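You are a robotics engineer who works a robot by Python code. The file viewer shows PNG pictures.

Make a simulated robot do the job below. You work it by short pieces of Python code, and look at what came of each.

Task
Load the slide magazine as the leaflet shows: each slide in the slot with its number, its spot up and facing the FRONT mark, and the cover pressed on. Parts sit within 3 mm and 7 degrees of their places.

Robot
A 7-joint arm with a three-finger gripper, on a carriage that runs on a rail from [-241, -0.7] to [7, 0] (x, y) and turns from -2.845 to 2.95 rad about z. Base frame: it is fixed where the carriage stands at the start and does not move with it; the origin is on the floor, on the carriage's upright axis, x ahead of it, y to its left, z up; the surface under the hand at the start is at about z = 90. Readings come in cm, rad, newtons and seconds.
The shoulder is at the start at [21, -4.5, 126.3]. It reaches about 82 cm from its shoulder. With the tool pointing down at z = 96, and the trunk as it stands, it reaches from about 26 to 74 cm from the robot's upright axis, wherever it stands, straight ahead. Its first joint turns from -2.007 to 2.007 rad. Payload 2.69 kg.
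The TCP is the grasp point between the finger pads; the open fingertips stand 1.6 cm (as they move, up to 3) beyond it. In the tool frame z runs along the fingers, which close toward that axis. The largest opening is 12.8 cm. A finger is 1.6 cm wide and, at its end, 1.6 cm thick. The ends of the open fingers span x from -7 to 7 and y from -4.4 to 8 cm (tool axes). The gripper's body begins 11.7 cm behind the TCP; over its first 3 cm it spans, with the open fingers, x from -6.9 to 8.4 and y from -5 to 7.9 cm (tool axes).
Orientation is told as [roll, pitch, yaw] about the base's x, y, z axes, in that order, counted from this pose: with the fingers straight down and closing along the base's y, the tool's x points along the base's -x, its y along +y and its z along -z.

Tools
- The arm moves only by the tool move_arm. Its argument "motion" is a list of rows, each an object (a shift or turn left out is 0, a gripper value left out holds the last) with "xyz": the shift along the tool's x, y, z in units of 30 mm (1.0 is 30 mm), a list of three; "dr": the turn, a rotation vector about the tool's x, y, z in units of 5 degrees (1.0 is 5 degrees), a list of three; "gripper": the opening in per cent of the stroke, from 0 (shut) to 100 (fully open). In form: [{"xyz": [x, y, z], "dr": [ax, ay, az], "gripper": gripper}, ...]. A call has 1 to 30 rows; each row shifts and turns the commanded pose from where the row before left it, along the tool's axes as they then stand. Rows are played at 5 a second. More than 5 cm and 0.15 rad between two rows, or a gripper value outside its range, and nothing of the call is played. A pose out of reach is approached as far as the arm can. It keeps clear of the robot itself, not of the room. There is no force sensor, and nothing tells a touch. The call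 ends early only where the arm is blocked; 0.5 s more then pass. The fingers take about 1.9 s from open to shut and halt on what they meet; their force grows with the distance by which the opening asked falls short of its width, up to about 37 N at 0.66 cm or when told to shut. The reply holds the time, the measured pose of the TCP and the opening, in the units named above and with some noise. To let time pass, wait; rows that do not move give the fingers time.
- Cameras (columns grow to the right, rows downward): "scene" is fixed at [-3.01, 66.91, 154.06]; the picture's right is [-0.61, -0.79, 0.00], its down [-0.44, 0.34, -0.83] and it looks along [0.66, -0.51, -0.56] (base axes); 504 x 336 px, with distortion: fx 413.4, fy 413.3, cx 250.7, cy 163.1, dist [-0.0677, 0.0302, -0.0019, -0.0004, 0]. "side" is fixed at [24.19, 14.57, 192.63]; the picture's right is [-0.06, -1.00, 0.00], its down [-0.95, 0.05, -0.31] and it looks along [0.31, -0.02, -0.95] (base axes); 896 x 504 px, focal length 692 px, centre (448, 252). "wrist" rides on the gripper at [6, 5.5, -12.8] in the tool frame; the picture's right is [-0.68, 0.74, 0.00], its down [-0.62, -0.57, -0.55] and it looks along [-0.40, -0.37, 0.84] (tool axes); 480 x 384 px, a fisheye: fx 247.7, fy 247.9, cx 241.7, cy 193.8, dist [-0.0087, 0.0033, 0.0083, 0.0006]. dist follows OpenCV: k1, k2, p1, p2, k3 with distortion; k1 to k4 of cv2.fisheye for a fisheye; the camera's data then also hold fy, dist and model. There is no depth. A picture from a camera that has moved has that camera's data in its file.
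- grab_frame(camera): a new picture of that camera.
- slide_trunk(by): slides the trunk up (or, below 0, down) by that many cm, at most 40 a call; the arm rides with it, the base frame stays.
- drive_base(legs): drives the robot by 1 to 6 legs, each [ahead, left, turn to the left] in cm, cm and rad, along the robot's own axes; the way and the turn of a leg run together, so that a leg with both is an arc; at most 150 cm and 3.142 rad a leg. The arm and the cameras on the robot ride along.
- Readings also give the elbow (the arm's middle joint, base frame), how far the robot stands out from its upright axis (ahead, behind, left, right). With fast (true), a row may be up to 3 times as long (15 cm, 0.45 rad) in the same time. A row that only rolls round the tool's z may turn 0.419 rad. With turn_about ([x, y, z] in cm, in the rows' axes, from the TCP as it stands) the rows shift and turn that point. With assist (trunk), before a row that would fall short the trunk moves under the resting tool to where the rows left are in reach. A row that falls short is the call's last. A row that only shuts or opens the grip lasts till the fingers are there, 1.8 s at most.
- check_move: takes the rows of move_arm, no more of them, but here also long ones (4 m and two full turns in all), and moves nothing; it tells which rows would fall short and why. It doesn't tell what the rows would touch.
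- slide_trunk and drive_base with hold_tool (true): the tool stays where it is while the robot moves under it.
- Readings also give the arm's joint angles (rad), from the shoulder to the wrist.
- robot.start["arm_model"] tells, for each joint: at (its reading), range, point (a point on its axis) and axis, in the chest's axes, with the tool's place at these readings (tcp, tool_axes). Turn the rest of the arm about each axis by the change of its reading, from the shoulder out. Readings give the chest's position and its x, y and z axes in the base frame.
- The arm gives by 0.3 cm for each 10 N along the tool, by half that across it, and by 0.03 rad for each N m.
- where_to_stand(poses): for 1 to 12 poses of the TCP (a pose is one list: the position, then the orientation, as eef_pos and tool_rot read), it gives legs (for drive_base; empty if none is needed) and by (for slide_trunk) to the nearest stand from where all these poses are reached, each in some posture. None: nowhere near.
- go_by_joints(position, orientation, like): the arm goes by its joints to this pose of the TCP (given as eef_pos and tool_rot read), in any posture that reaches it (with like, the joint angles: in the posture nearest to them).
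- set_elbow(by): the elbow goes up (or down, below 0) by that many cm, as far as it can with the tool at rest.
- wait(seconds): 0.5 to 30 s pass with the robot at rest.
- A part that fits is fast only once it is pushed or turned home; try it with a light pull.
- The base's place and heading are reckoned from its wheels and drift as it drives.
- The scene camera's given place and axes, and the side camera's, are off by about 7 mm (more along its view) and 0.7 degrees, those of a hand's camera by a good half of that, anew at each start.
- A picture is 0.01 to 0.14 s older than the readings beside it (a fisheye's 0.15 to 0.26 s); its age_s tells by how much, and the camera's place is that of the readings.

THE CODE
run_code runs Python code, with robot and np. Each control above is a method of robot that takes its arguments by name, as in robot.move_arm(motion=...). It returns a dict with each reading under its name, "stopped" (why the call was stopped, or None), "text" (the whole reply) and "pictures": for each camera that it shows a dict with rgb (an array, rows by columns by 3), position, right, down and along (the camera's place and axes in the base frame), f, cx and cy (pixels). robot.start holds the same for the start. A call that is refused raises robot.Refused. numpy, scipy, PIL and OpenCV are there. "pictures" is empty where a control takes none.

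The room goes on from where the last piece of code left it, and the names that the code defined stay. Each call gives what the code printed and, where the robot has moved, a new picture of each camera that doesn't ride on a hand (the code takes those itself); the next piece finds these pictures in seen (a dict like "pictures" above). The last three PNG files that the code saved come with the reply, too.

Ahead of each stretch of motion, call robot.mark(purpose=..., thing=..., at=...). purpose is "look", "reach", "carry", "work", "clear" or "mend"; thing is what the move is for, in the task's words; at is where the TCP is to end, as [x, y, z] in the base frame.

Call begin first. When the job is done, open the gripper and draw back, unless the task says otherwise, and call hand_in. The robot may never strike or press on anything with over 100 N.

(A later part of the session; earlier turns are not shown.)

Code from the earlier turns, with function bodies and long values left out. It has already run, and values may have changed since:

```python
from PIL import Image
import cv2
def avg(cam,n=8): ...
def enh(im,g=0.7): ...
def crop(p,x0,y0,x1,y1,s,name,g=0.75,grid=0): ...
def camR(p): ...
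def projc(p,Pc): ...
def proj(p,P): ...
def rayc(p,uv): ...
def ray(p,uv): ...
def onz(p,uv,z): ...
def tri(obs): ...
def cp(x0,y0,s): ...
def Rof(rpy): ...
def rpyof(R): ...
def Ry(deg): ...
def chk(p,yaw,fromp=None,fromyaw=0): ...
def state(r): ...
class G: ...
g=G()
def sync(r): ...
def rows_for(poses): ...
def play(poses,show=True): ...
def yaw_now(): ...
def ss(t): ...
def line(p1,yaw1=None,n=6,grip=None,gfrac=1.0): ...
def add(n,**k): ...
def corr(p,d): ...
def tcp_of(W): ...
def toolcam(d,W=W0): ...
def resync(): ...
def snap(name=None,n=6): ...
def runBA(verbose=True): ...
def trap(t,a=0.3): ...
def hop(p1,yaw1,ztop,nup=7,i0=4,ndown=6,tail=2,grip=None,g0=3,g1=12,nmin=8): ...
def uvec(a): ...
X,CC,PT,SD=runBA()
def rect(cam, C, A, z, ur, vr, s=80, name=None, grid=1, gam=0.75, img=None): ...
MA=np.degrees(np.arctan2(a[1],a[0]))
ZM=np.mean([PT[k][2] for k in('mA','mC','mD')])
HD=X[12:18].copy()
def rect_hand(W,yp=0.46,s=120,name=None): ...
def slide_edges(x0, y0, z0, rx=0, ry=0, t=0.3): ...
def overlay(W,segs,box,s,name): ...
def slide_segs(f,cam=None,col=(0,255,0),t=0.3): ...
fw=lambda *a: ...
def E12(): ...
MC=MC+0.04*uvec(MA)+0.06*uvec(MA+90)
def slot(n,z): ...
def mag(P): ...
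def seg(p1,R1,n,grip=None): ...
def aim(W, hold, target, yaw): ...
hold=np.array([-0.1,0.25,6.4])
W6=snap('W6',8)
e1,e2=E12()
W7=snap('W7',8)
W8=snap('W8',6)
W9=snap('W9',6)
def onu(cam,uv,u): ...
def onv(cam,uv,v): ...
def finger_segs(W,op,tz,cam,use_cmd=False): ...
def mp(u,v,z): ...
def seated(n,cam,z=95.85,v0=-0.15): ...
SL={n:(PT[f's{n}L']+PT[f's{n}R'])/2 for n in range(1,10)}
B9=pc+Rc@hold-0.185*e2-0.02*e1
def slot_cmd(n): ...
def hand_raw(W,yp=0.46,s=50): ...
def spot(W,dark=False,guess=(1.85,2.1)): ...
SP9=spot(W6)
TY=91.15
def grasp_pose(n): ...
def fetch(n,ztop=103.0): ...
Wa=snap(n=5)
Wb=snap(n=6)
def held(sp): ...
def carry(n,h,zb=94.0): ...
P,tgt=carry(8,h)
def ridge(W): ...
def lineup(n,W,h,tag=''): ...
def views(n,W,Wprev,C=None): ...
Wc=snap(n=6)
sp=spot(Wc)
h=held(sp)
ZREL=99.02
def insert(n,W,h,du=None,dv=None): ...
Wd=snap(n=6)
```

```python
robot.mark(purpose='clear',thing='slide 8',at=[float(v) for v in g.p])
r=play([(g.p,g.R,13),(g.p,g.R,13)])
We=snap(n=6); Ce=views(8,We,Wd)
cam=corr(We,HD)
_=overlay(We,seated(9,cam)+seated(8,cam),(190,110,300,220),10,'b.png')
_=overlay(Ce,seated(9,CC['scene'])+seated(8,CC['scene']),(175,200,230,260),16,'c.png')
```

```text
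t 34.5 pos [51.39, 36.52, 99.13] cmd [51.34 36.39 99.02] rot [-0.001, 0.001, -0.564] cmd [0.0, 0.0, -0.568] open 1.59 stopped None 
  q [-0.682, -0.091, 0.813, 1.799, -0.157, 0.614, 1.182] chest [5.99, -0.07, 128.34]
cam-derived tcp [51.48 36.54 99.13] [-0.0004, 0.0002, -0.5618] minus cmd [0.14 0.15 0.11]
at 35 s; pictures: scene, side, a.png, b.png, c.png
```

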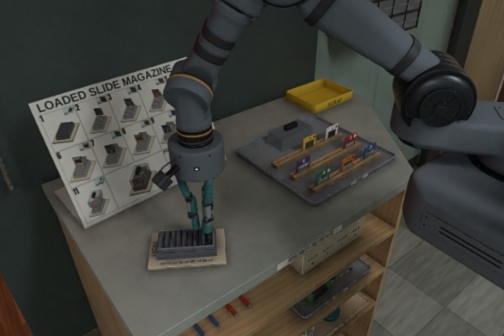

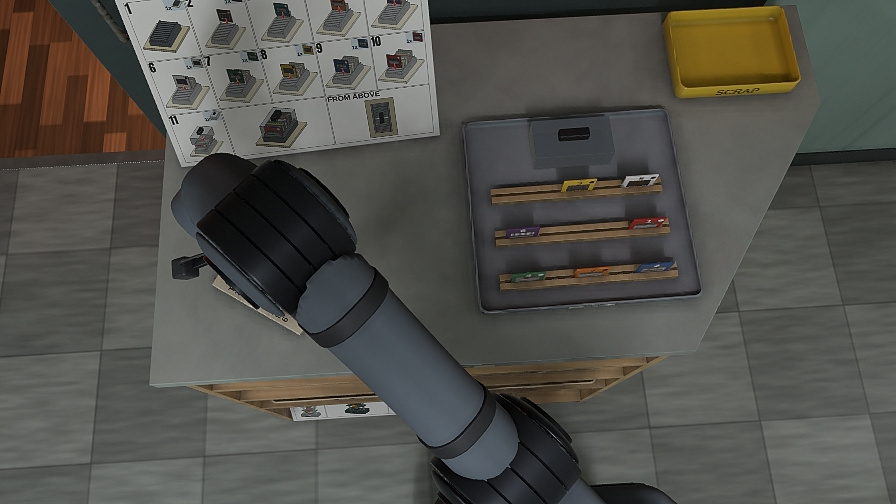

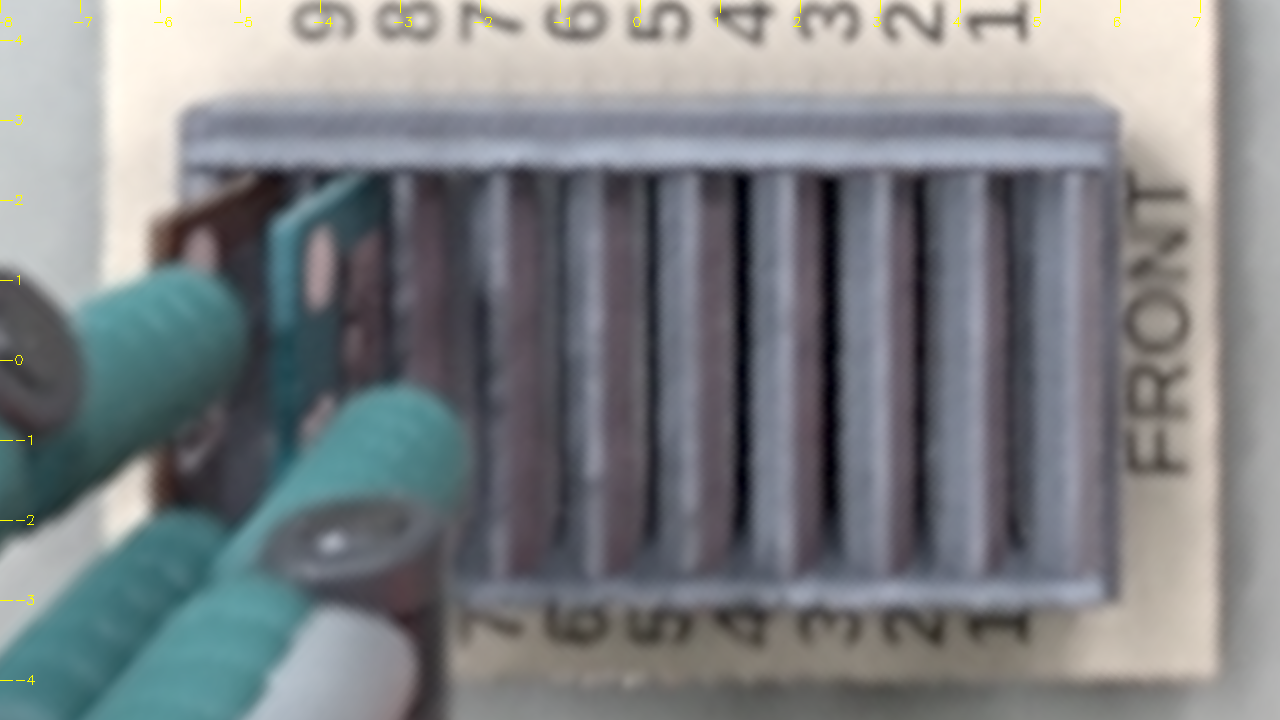

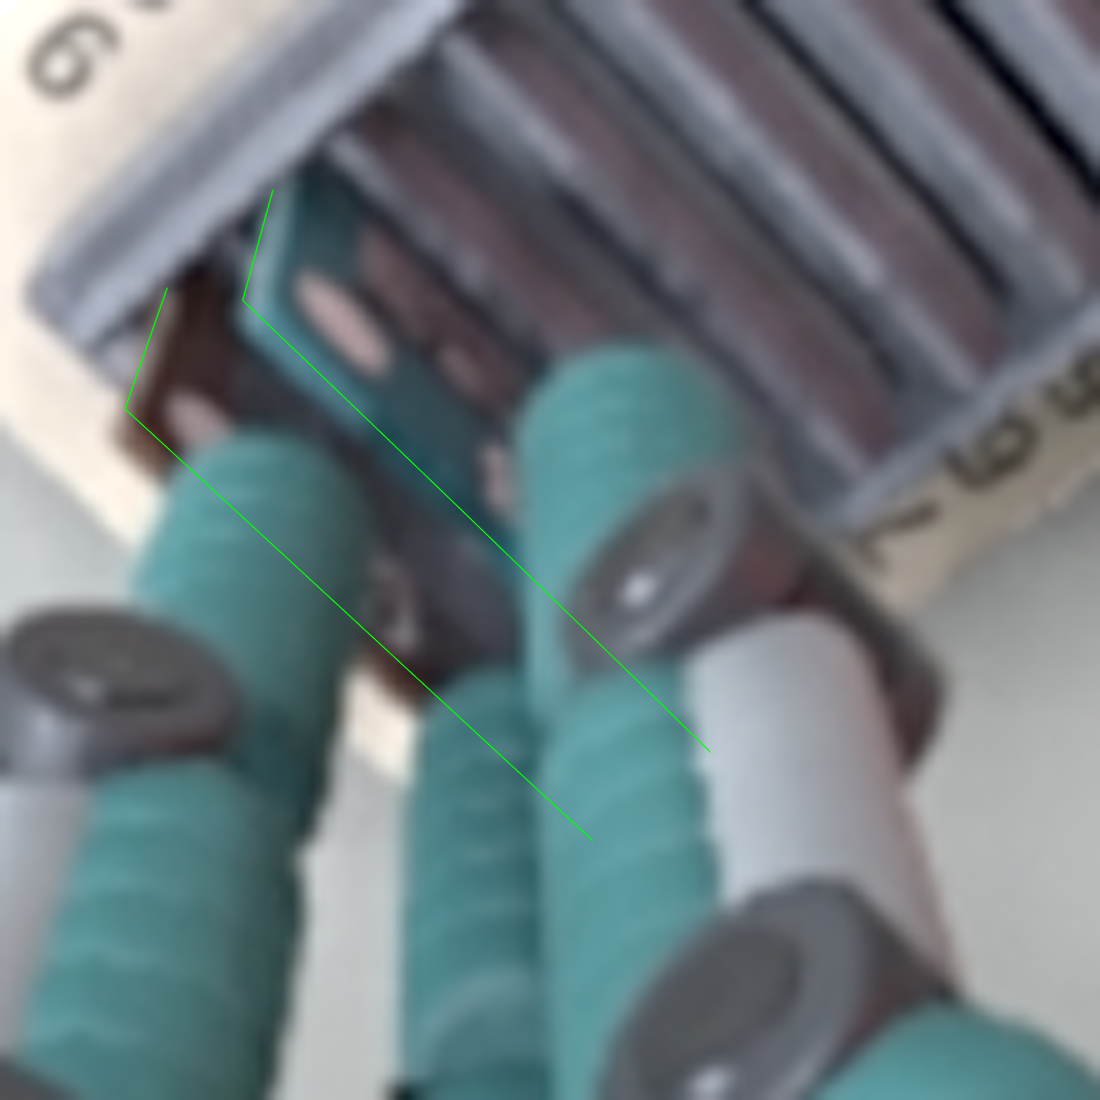

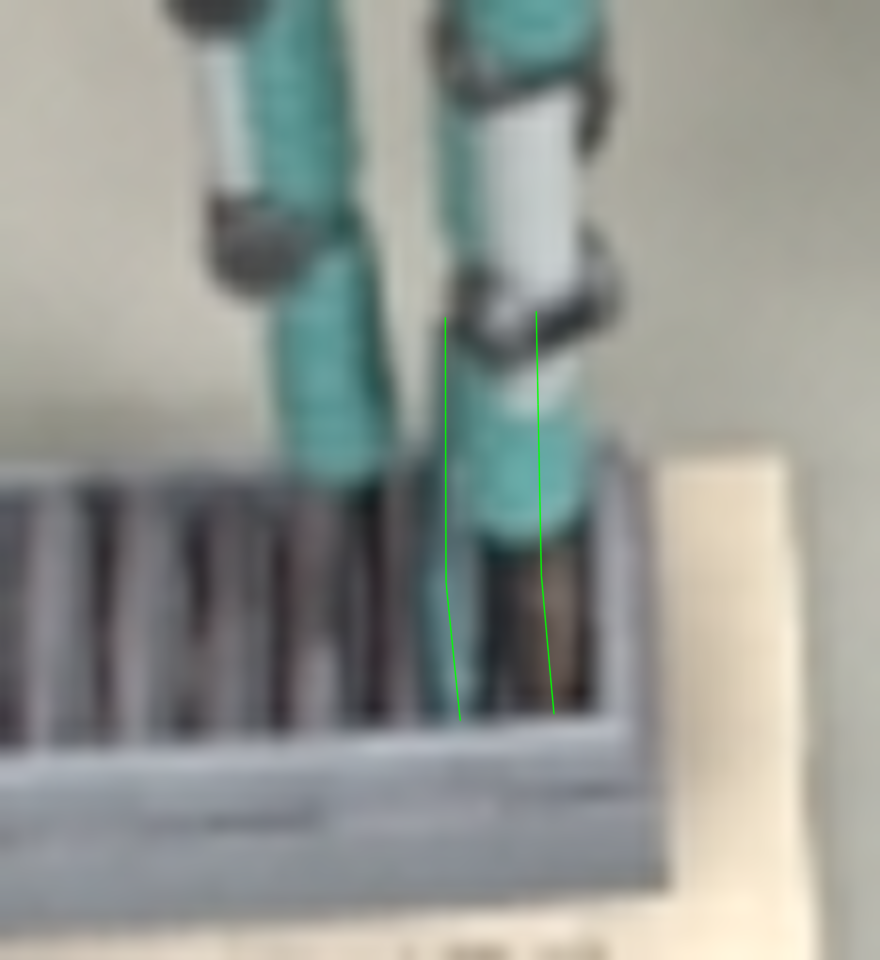

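```python
ZREL=99.2; ZG=97.12
def grasp_pose(n):
    yaw=TY-180 if n in (6,2) else TY
    return np.array([*(SL[n][:2]-0.31*uvec(yaw+90)),ZG]),yaw
DARK={7,5,3}
def do_fetch(n,close=True):
    P,tgt,yaw=fetch(n)
    ck=robot.check_move(motion=rows_for(P))['text']; print(len(P),ck)
    assert ck.startswith('every row')
    robot.mark(purpose='reach',thing=f'slide {n}',at=[float(v) for v in tgt])
    r=play(P); assert r['stopped'] is None
    Wa=snap(n=5); sp=spot(Wa,n in DARK,(1.85,2.3)); print('spot before closing',sp)
    ok=abs(sp[0]-1.85)<0.35 and abs(sp[1]-2.28)<0.65 and np.linalg.norm(np.array(r['eef_pos'])-tgt)<0.35
    Wb=Wa
    if close and ok:
        r=play([(g.p,g.R,0)]); Wb=snap(n=6); sp=spot(Wb,n in DARK,(1.85,2.3)); print('spot held',sp,held(sp))
    else: print('NOT CLOSED')
    Image.fromarray(np.hstack([rect_hand(Wa,s=90),rect_hand(Wb,s=90)])).save('a.png')
    Sa,_=avg('side',3); Ca,_=avg('scene',3)
    s=sum([seated(k,CC['side']) for k in range(9,n,-1)],[]); c=sum([seated(k,CC['scene']) for k in range(9,n,-1)],[])
    Image.fromarray(np.hstack([overlay(Sa,s,(215,230,335,330),7,None),overlay(Ca,c,(150,205,230,275),10,None)])).save('b.png')
    return Wb,sp
Wb,sp=do_fetch(7)
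```

```text
27 every row is in reach
t 40.4 pos [51.44, -7.86, 97.07] cmd [51.45 -8.   97.12] rot [0.003, 0.001, 1.587] cmd [0.0, 0.0, 1.591] open 3.04 stopped None 
  q [0.454, -0.415, 0.691, 2.41, -0.003, 0.047, -1.649] chest [6.04, -0.05, 128.34]
cam-derived tcp [51.58 -8.01 96.99] [0.0045, 0.0012, 1.5895] minus cmd [ 0.13 -0.01 -0.13]
spot before closing [1.79 2.5 ]
t 41.3 pos [51.44, -7.86, 97.07] cmd [51.45 -8.   97.12] rot [0.003, 0.001, 1.587] cmd [0.0, 0.0, 1.591] open 0.86 stopped None 
  q [0.454, -0.414, 0.691, 2.41, -0.003, 0.047, -1.649] chest [6.03, -0.05, 128.34]
cam-derived tcp [51.57 -8.   96.99] [0.0044, 0.0013, 1.5894] minus cmd [ 0.12  0.   -0.13]
spot held [1.77 2.27] [-0.18  0.25  6.74]
at 41 s; pictures: scene, side, a.png, b.png
```

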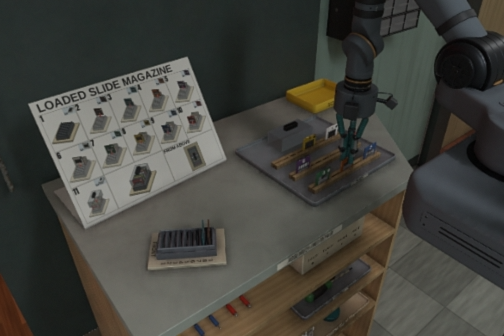

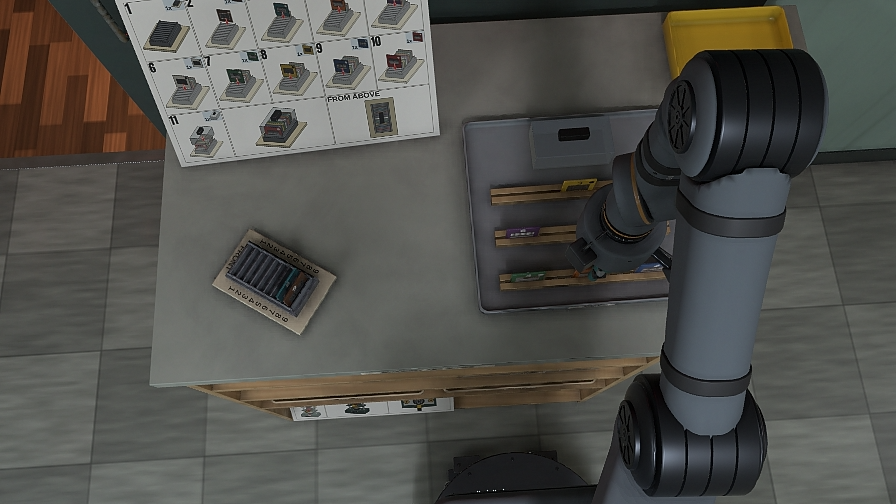

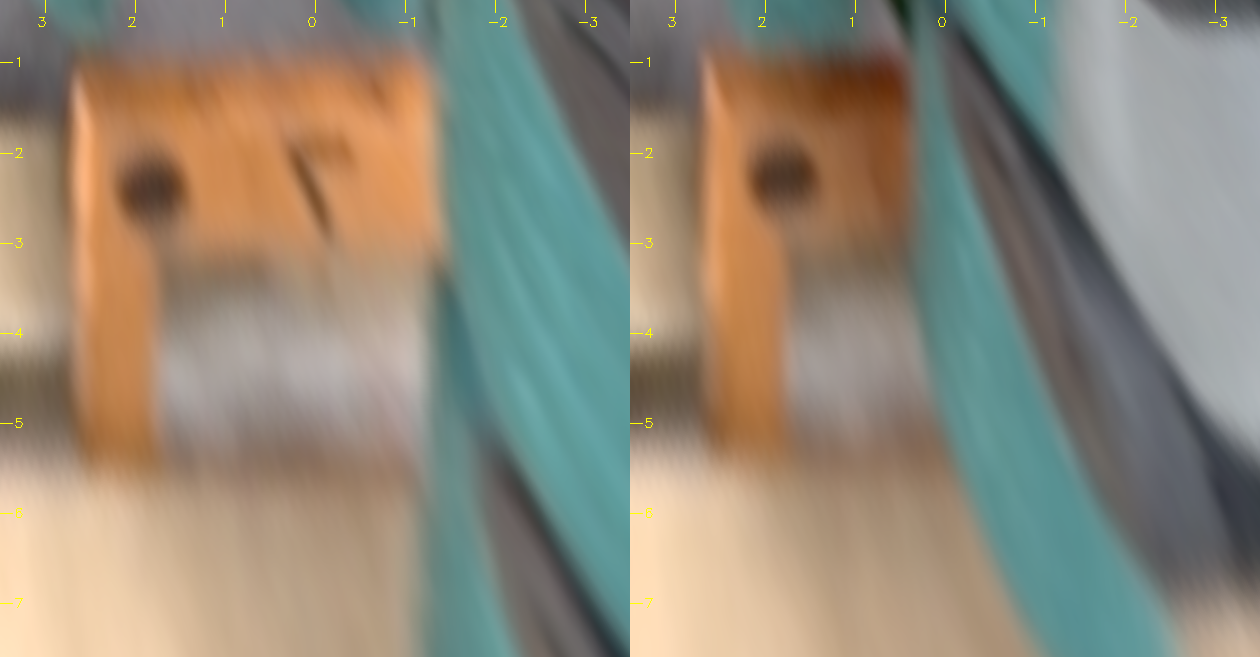

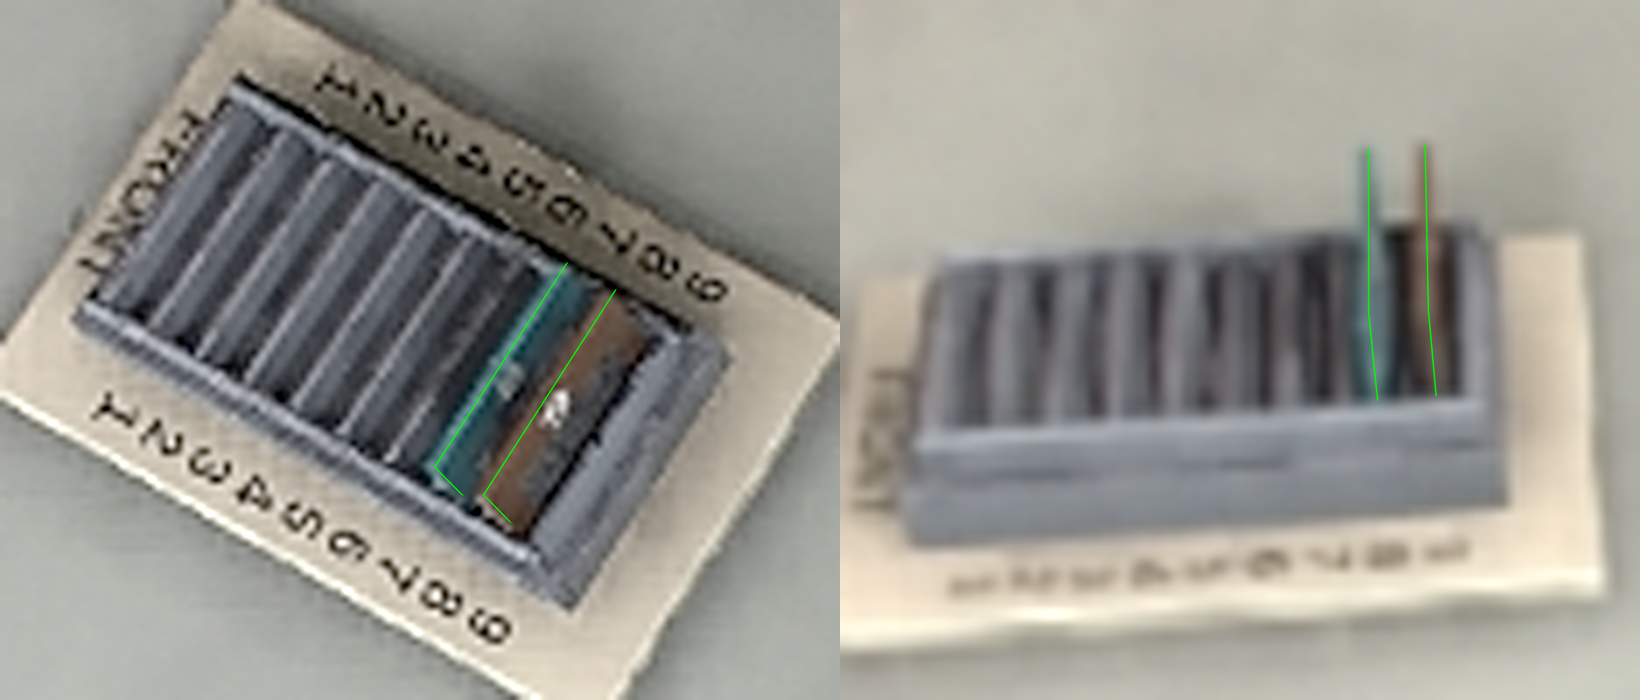

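```python
def spot(W,dark=False,guess=(1.85,2.1)):
    raw,U,V=hand_raw(W); L=raw.min(2) if not dark else -raw[...,0]; cx,cz=guess
    rx,rz,lo=(.62,.75,.35) if not dark else (.5,.56,.5)
    for _ in range(8):
        d=np.hypot((U-cx)/rx,(V-cz)/rz); inner=np.percentile(L[d<.6],70); outer=np.median(L[(d>.9)&(d<1.05)])
        w=np.clip(((L-outer)/(inner-outer)-lo)/.3,0,1)*(d<1.05); cx,cz=(w*U).sum()/w.sum(),(w*V).sum()/w.sum()
    return np.array([cx,cz])
SP9=spot(W6); sp=spot(Wb,True,(1.85,2.3)); print(SP9,sp)
B9=B9+0.07*e1-0.05*e2
def do_carry(n,Wb,sp):
    h=held(sp); P,tgt=carry(n,h)
    ck=robot.check_move(motion=rows_for(P))['text']; print(len(P),ck); assert ck.startswith('every row')
    robot.mark(purpose='carry',thing=f'slide {n}',at=[float(tgt[0]),float(tgt[1]),ZREL])
    r=play(P); assert r['stopped'] is None
    Wc=snap(n=6); sp2=spot(Wc,n in DARK,tuple(sp)); h=held(sp2); print(sp2,h); lineup(n,Wc,h); views(n,Wc,Wb)
    return Wc,h,sp2
Wc,h,sp2=do_carry(7,Wb,sp)
```

```text
[1.85 1.93] [1.77 2.27]
28 every row is in reach
t 47.3 pos [51.97, 37.48, 100.68] cmd [ 51.97  37.42 100.74] rot [0.003, 0.004, -0.566] cmd [0.0, 0.0, -0.568] open 0.86 stopped None 
  q [-0.627, -0.176, 0.799, 1.738, -0.175, 0.698, 1.183] chest [6.02, -0.05, 128.36]
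cam-derived tcp [ 51.92  37.44 100.6 ] [0.0018, 0.0029, -0.5659] minus cmd [-0.04  0.02 -0.13]
[1.79 2.23] [-0.16  0.25  6.7 ]
 walls 2.68 -2.82; bottom u -0.16 v rel -0.15 (aim -0.20) z 93.90
at 47 s; pictures: scene, side, a.png, b.png, c.png
```

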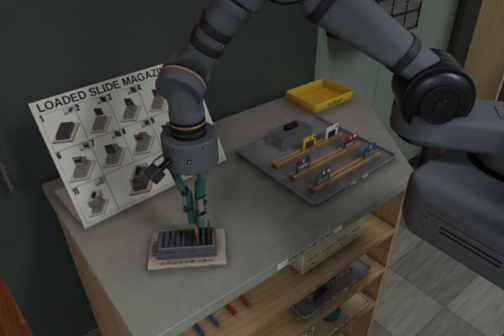

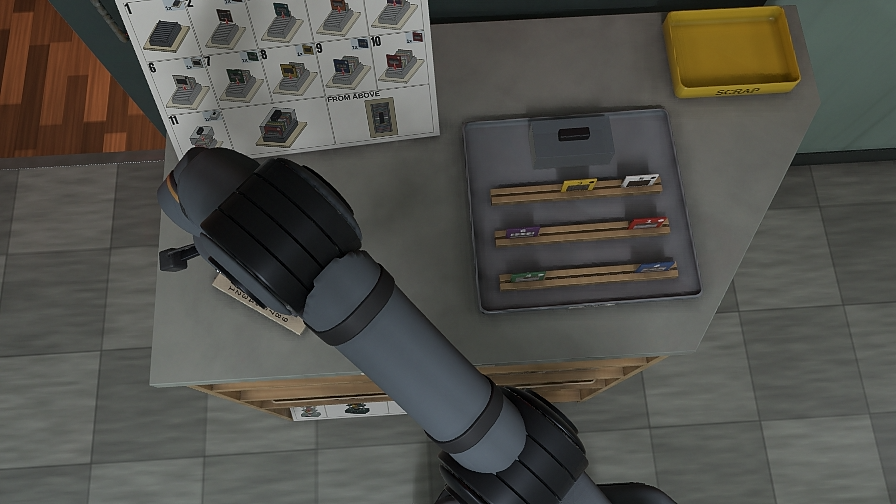

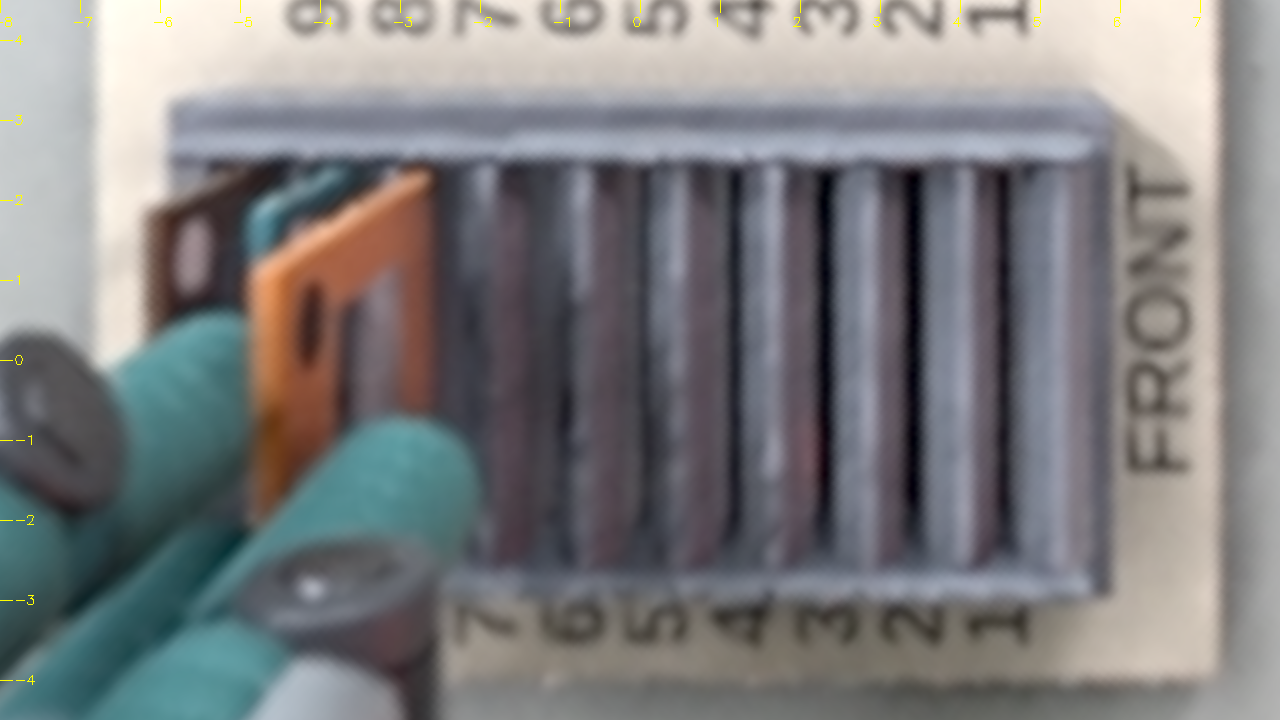

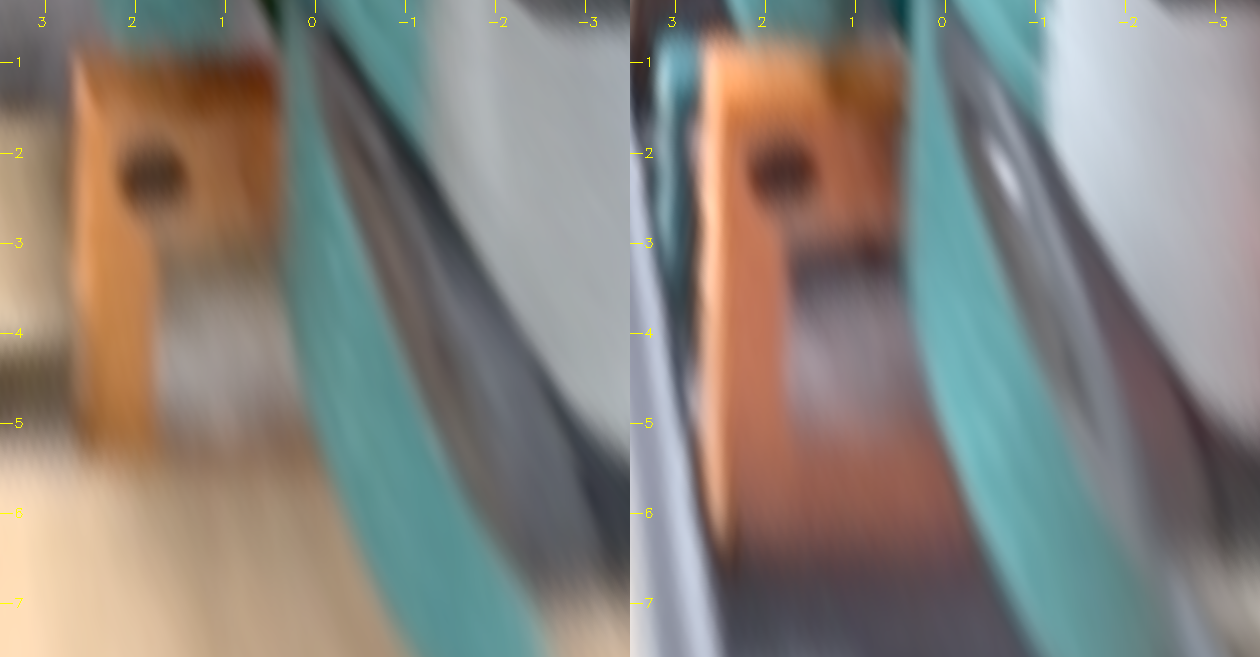

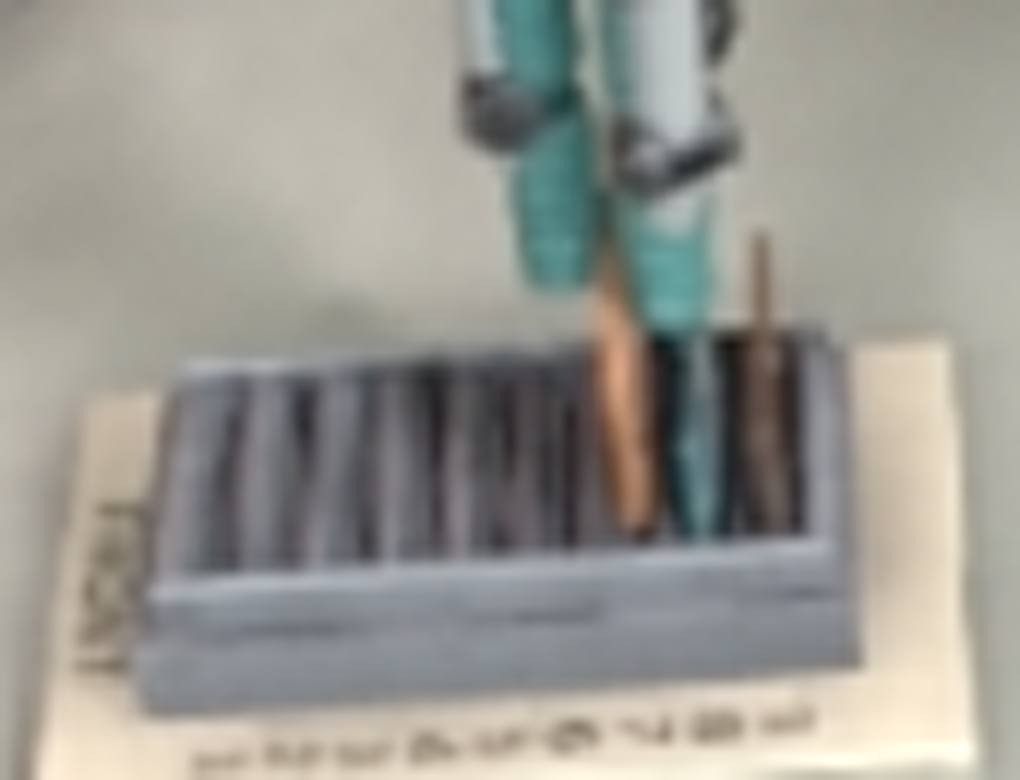

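```python
def ridge_u(W):
    cam=corr(W,HD); raw,us,vs=rect(cam,MC,MA,ZM,(-6.5,6.5),(-3.6,3.6),s=50); L=raw.mean(2); pu=L[(vs>-1.5)&(vs<2)].mean(0)
    # falling edge behind the last ridges (bright -> dark), the sharpest mark along u
    d=-np.gradient(cv2.GaussianBlur(pu[None],(0,0),1.5)[0]); out=[]
    for c in (3.0,4.2,5.4):
        m=np.abs(us-c-0.08)<0.25; out.append(us[m][np.argmax(d[m])]-c)
    return np.array(out)
for t,W,hh,n in (('W6',W6,hold,9),('W7',W7,hold,9),('W8',W8,hold,9),('Wd',Wd,np.array([-.13,.25,6.58]),8),('Wc',Wc,h,7)):
    p,R=tcp_of(W); ru=ridge_u(W); print(t,ru,round(mag(p+R@hh)[0]-(5-n)*1.2-ru[:2].mean(),2))
def do_insert(n,Wc,h,sp2,du=None,dv=None):
    r=play(insert(n,Wc,h,du,dv))
    Wd=snap(n=5); sp3=spot(Wd,n in DARK,tuple(sp2)); print('spot shift',sp3-sp2); lineup(n,Wd,h)
    ok=r['stopped'] is None and np.abs(sp3-sp2).max()<0.12 and r['eef_pos'][2]-g.p[2]<0.25
    if not ok:
        print('NOT RELEASED'); views(n,Wd,Wc); return Wd
    robot.mark(purpose='clear',thing=f'slide {n}',at=[float(v) for v in g.p])
    r=play([(g.p,g.R,13),(g.p,g.R,13)])
    We=snap(n=5); Ce,_=avg('scene',3); cam=corr(We,HD)
    rect(cam,MC,MA,ZM,(-8,8),(-4.5,4.5),name='a.png')
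    A=overlay(We,sum([seated(k,cam) for k in range(min(9,n+1),n-1,-1)],[]),(190,110,290,210),8,None)
    B=overlay(Ce,sum([seated(k,CC['scene']) for k in range(9,n-1,-1)],[]),(150,195,230,275),10,None)
    Image.fromarray(np.hstack([A,B])).save('b.png')
    return We
We=do_insert(7,Wc,h,sp2,du=0.06,dv=-0.04)
```

```text
W6 [0.05 0.03 0.01] -0.04
W7 [0.03 0.01 0.25] -0.03
W8 [ 0.01 -0.01  0.21] -0.06
Wd [0.33 0.05 0.03] -0.26
Wc [ 0.31  0.27 -0.05] -0.45
correction u,v 0.06 -0.04
t 48.8 pos [52.05, 37.45, 99.1] cmd [52.03 37.45 99.2 ] rot [0.003, 0.003, -0.566] cmd [0.0, 0.0, -0.568] open 0.86 stopped None 
  q [-0.627, -0.175, 0.84, 1.733, -0.164, 0.658, 1.194] chest [6.02, -0.05, 128.36]
cam-derived tcp [52.09 37.57 99.14] [0.0026, 0.0058, -0.5654] minus cmd [ 0.06  0.13 -0.06]
spot shift [-0.  0.]
 walls 2.65 -2.85; bottom u +0.05 v rel -0.17 (aim -0.20) z 92.44
t 49.6 pos [52.04, 37.44, 99.12] cmd [52.03 37.45 99.2 ] rot [0.003, 0.003, -0.566] cmd [0.0, 0.0, -0.568] open 1.6 stopped None 
  q [-0.627, -0.175, 0.84, 1.733, -0.164, 0.658, 1.194] chest [6.02, -0.05, 128.36]
cam-derived tcp [52.09 37.57 99.16] [0.0026, 0.0054, -0.5657] minus cmd [ 0.06  0.12 -0.04]
at 50 s; pictures: scene, side, a.png, b.png
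```

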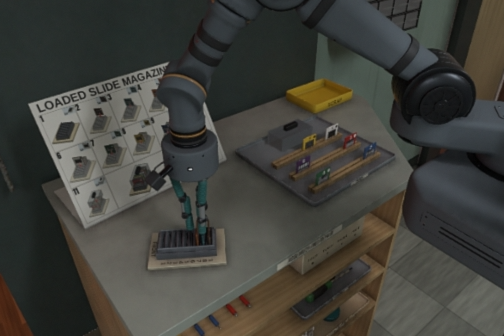

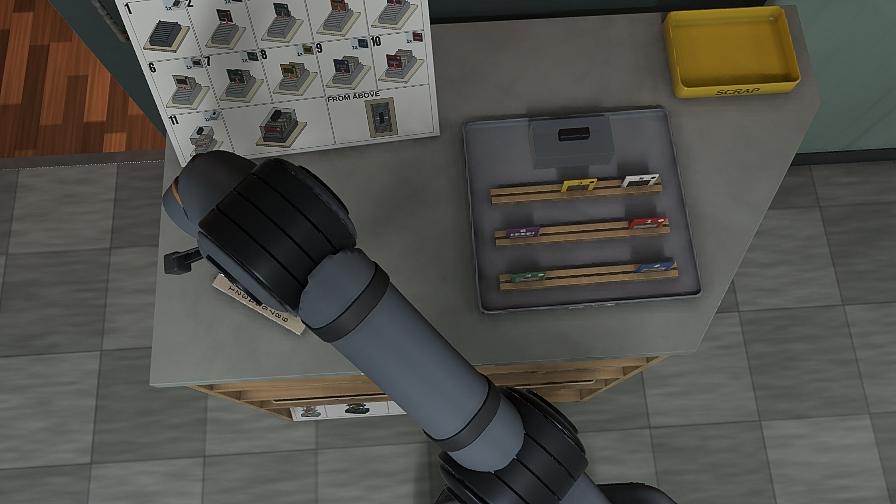

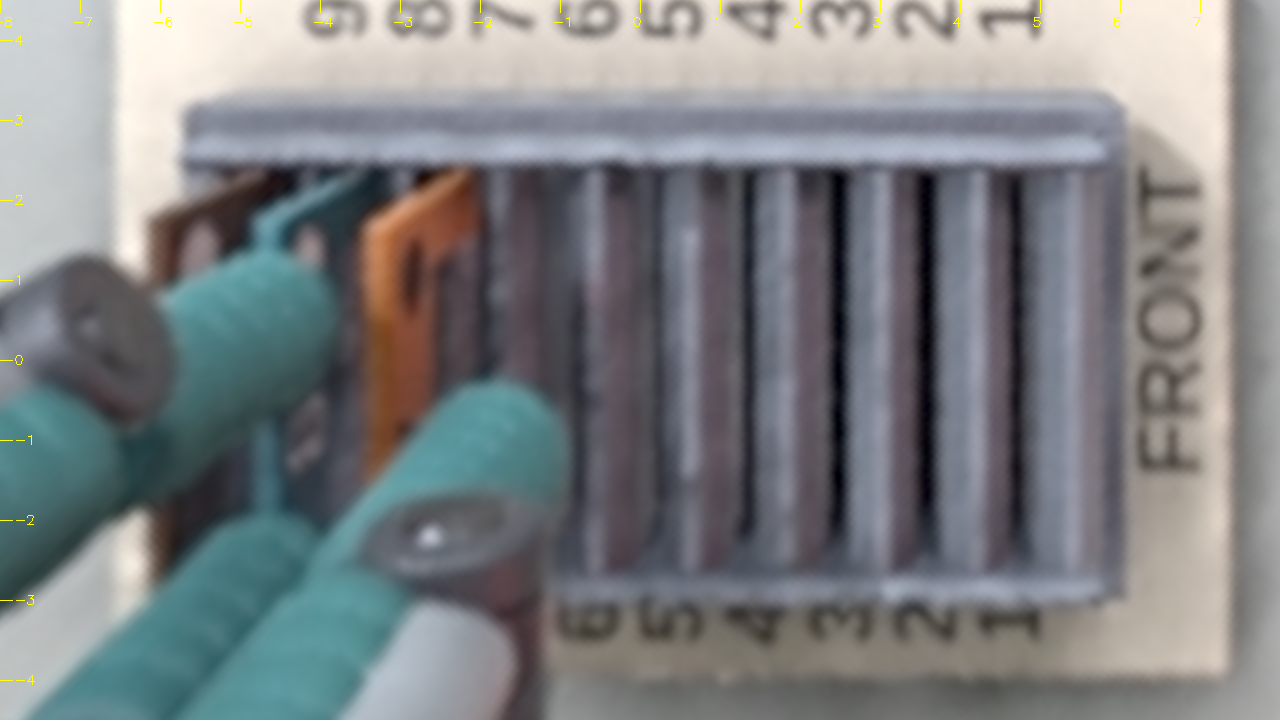

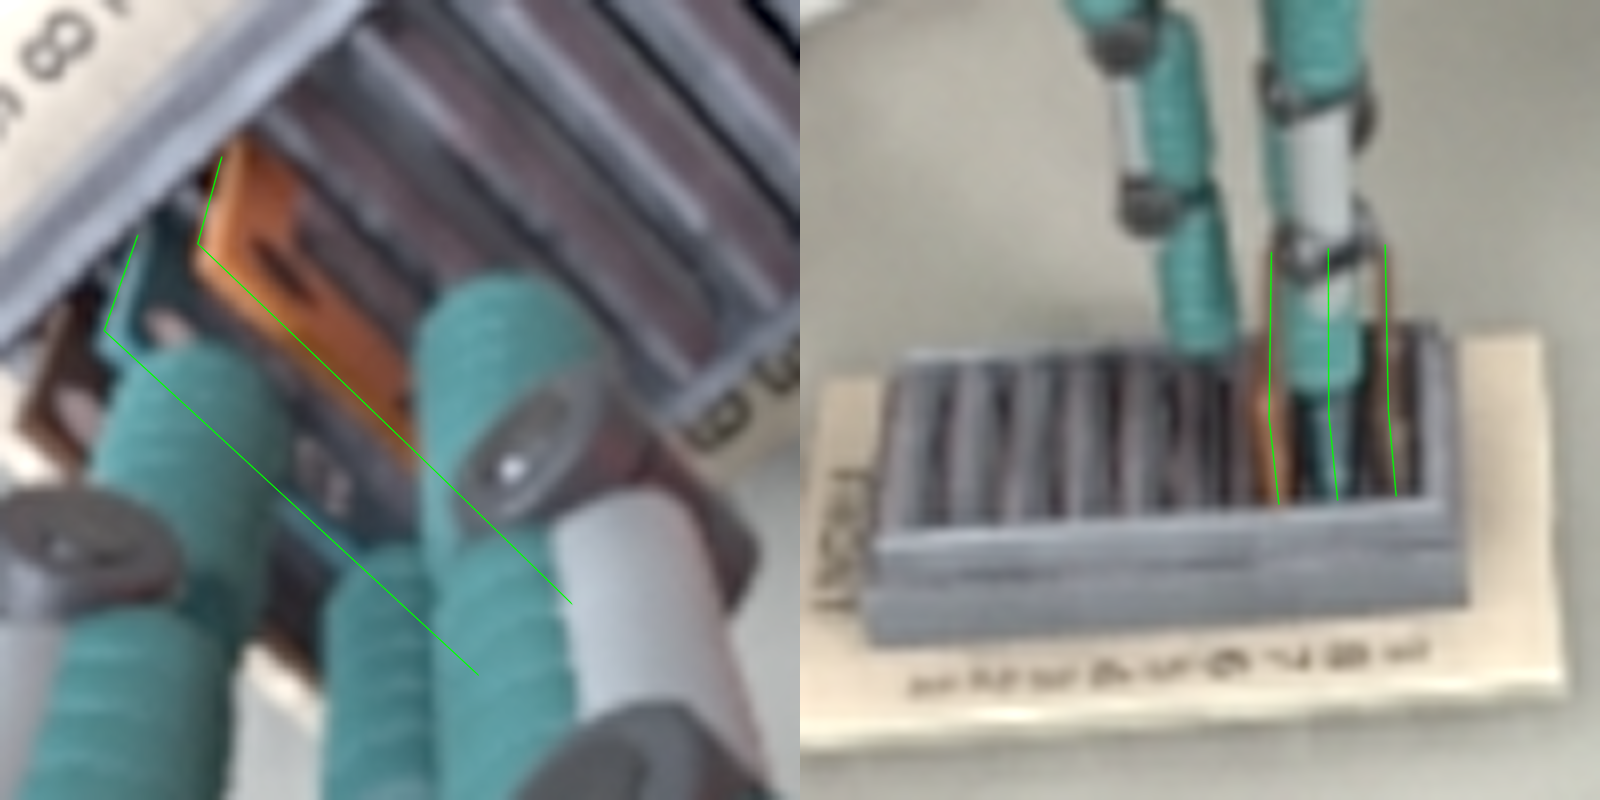

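```python
B9=B9+0.05*e1-0.03*e2
Wb,sp=do_fetch(6)
```

```text
18 every row is in reach
t 53.7 pos [57.73, 1.83, 97.14] cmd [57.7   1.66 97.12] rot [-0.002, -0.001, -1.553] cmd [0.0, 0.0, -1.551] open 3.09 stopped None 
  q [-0.169, 0.199, 0.74, 2.19, -0.059, 0.246, 1.457] chest [6.04, -0.05, 128.36]
cam-derived tcp [57.84  1.67 97.16] [-0.0018, 0.0017, -1.5514] minus cmd [0.14 0.01 0.04]
spot before closing [1.78 2.27]
t 54.9 pos [57.72, 1.85, 97.15] cmd [57.7   1.66 97.12] rot [-0.002, -0.001, -1.553] cmd [0.0, 0.0, -1.551] open 0.9 stopped None 
  q [-0.171, 0.199, 0.74, 2.19, -0.059, 0.246, 1.459] chest [6.03, -0.05, 128.36]
cam-derived tcp [57.84  1.68 97.17] [-0.0014, 0.0015, -1.5513] minus cmd [0.14 0.03 0.05]
spot held [1.69 2.32] [-0.26  0.25  6.79]
at 55 s; pictures: scene, side, a.png, b.png
```

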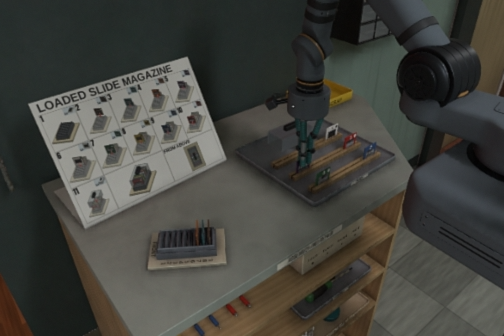

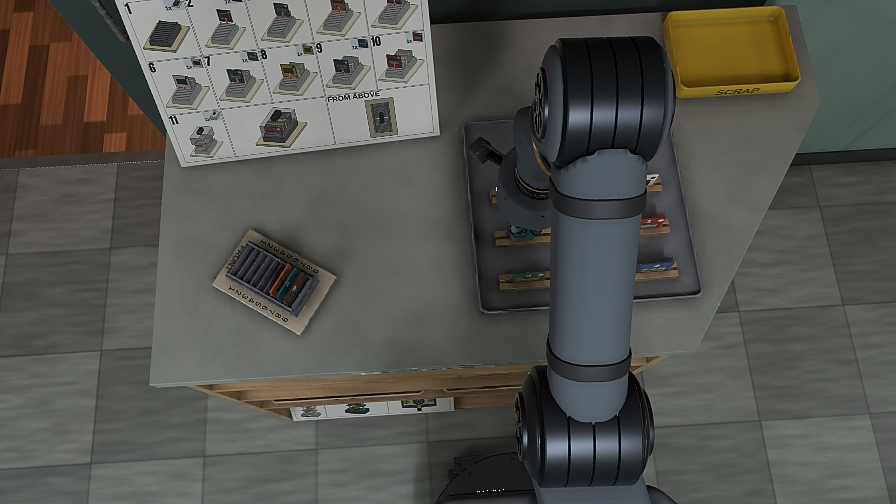

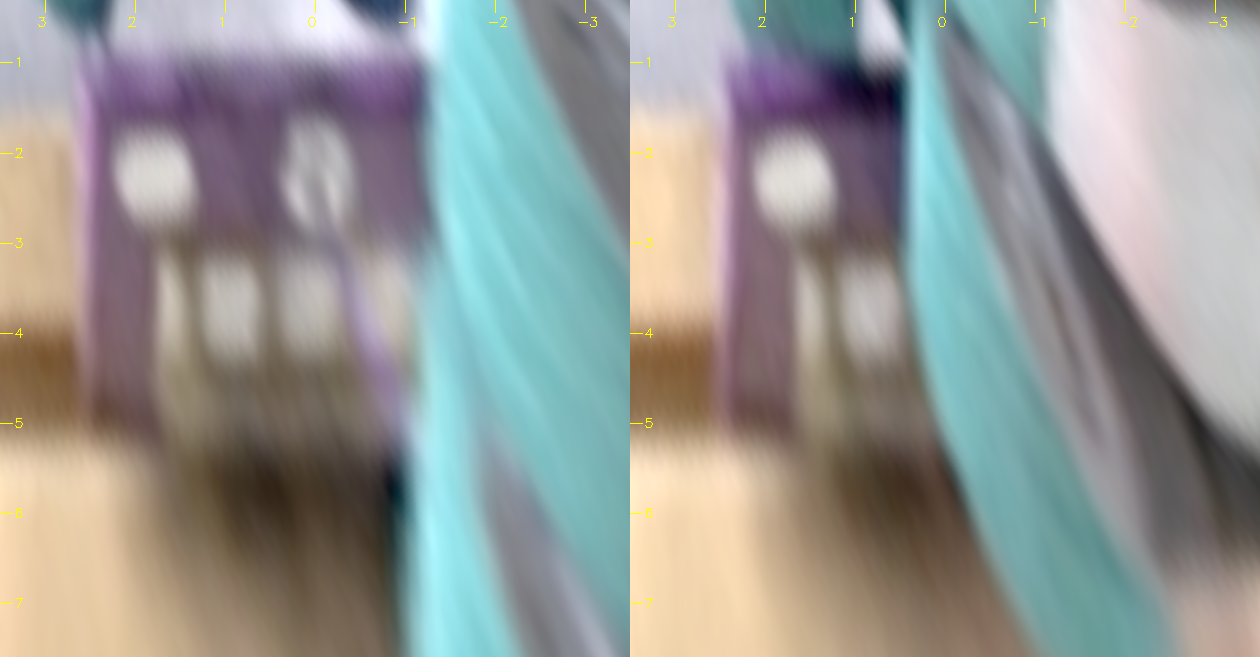

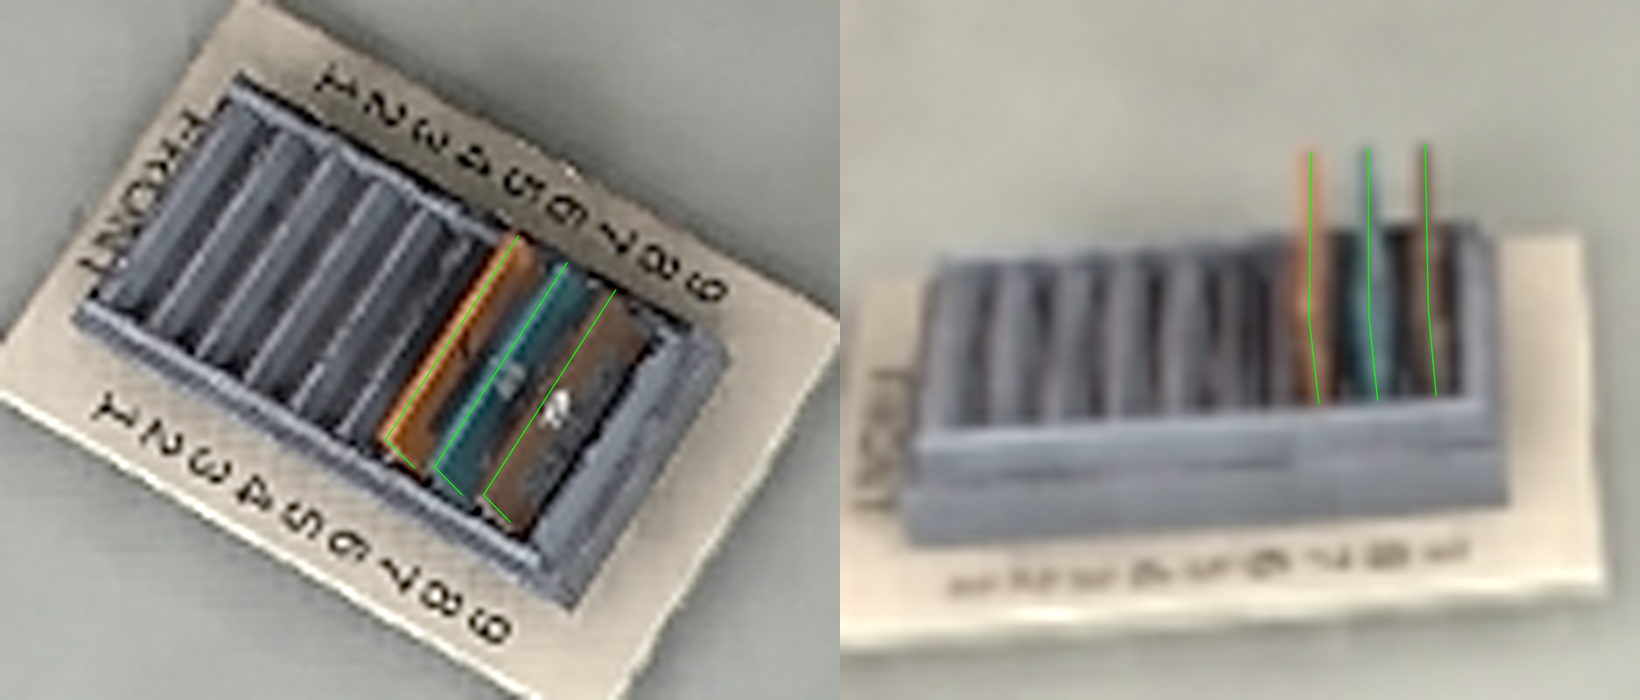

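```python
Wc,h,sp2=do_carry(6,Wb,sp)
```

```text
19 every row is in reach
t 59.1 pos [52.54, 38.56, 100.78] cmd [ 52.59  38.5  100.79] rot [0.002, 0.0, -0.569] cmd [0.0, 0.0, -0.568] open 0.9 stopped None 
  q [-0.642, -0.164, 0.827, 1.665, -0.194, 0.752, 1.178] chest [6.03, -0.04, 128.36]
cam-derived tcp [ 52.74  38.63 100.68] [0.0027, 0.0039, -0.5688] minus cmd [ 0.15  0.12 -0.1 ]
[1.69 2.32] [-0.26  0.25  6.79]
 walls 2.63 -2.89; bottom u +0.08 v rel -0.22 (aim -0.20) z 93.89
at 59 s; pictures: scene, side, a.png, b.png, c.png
```

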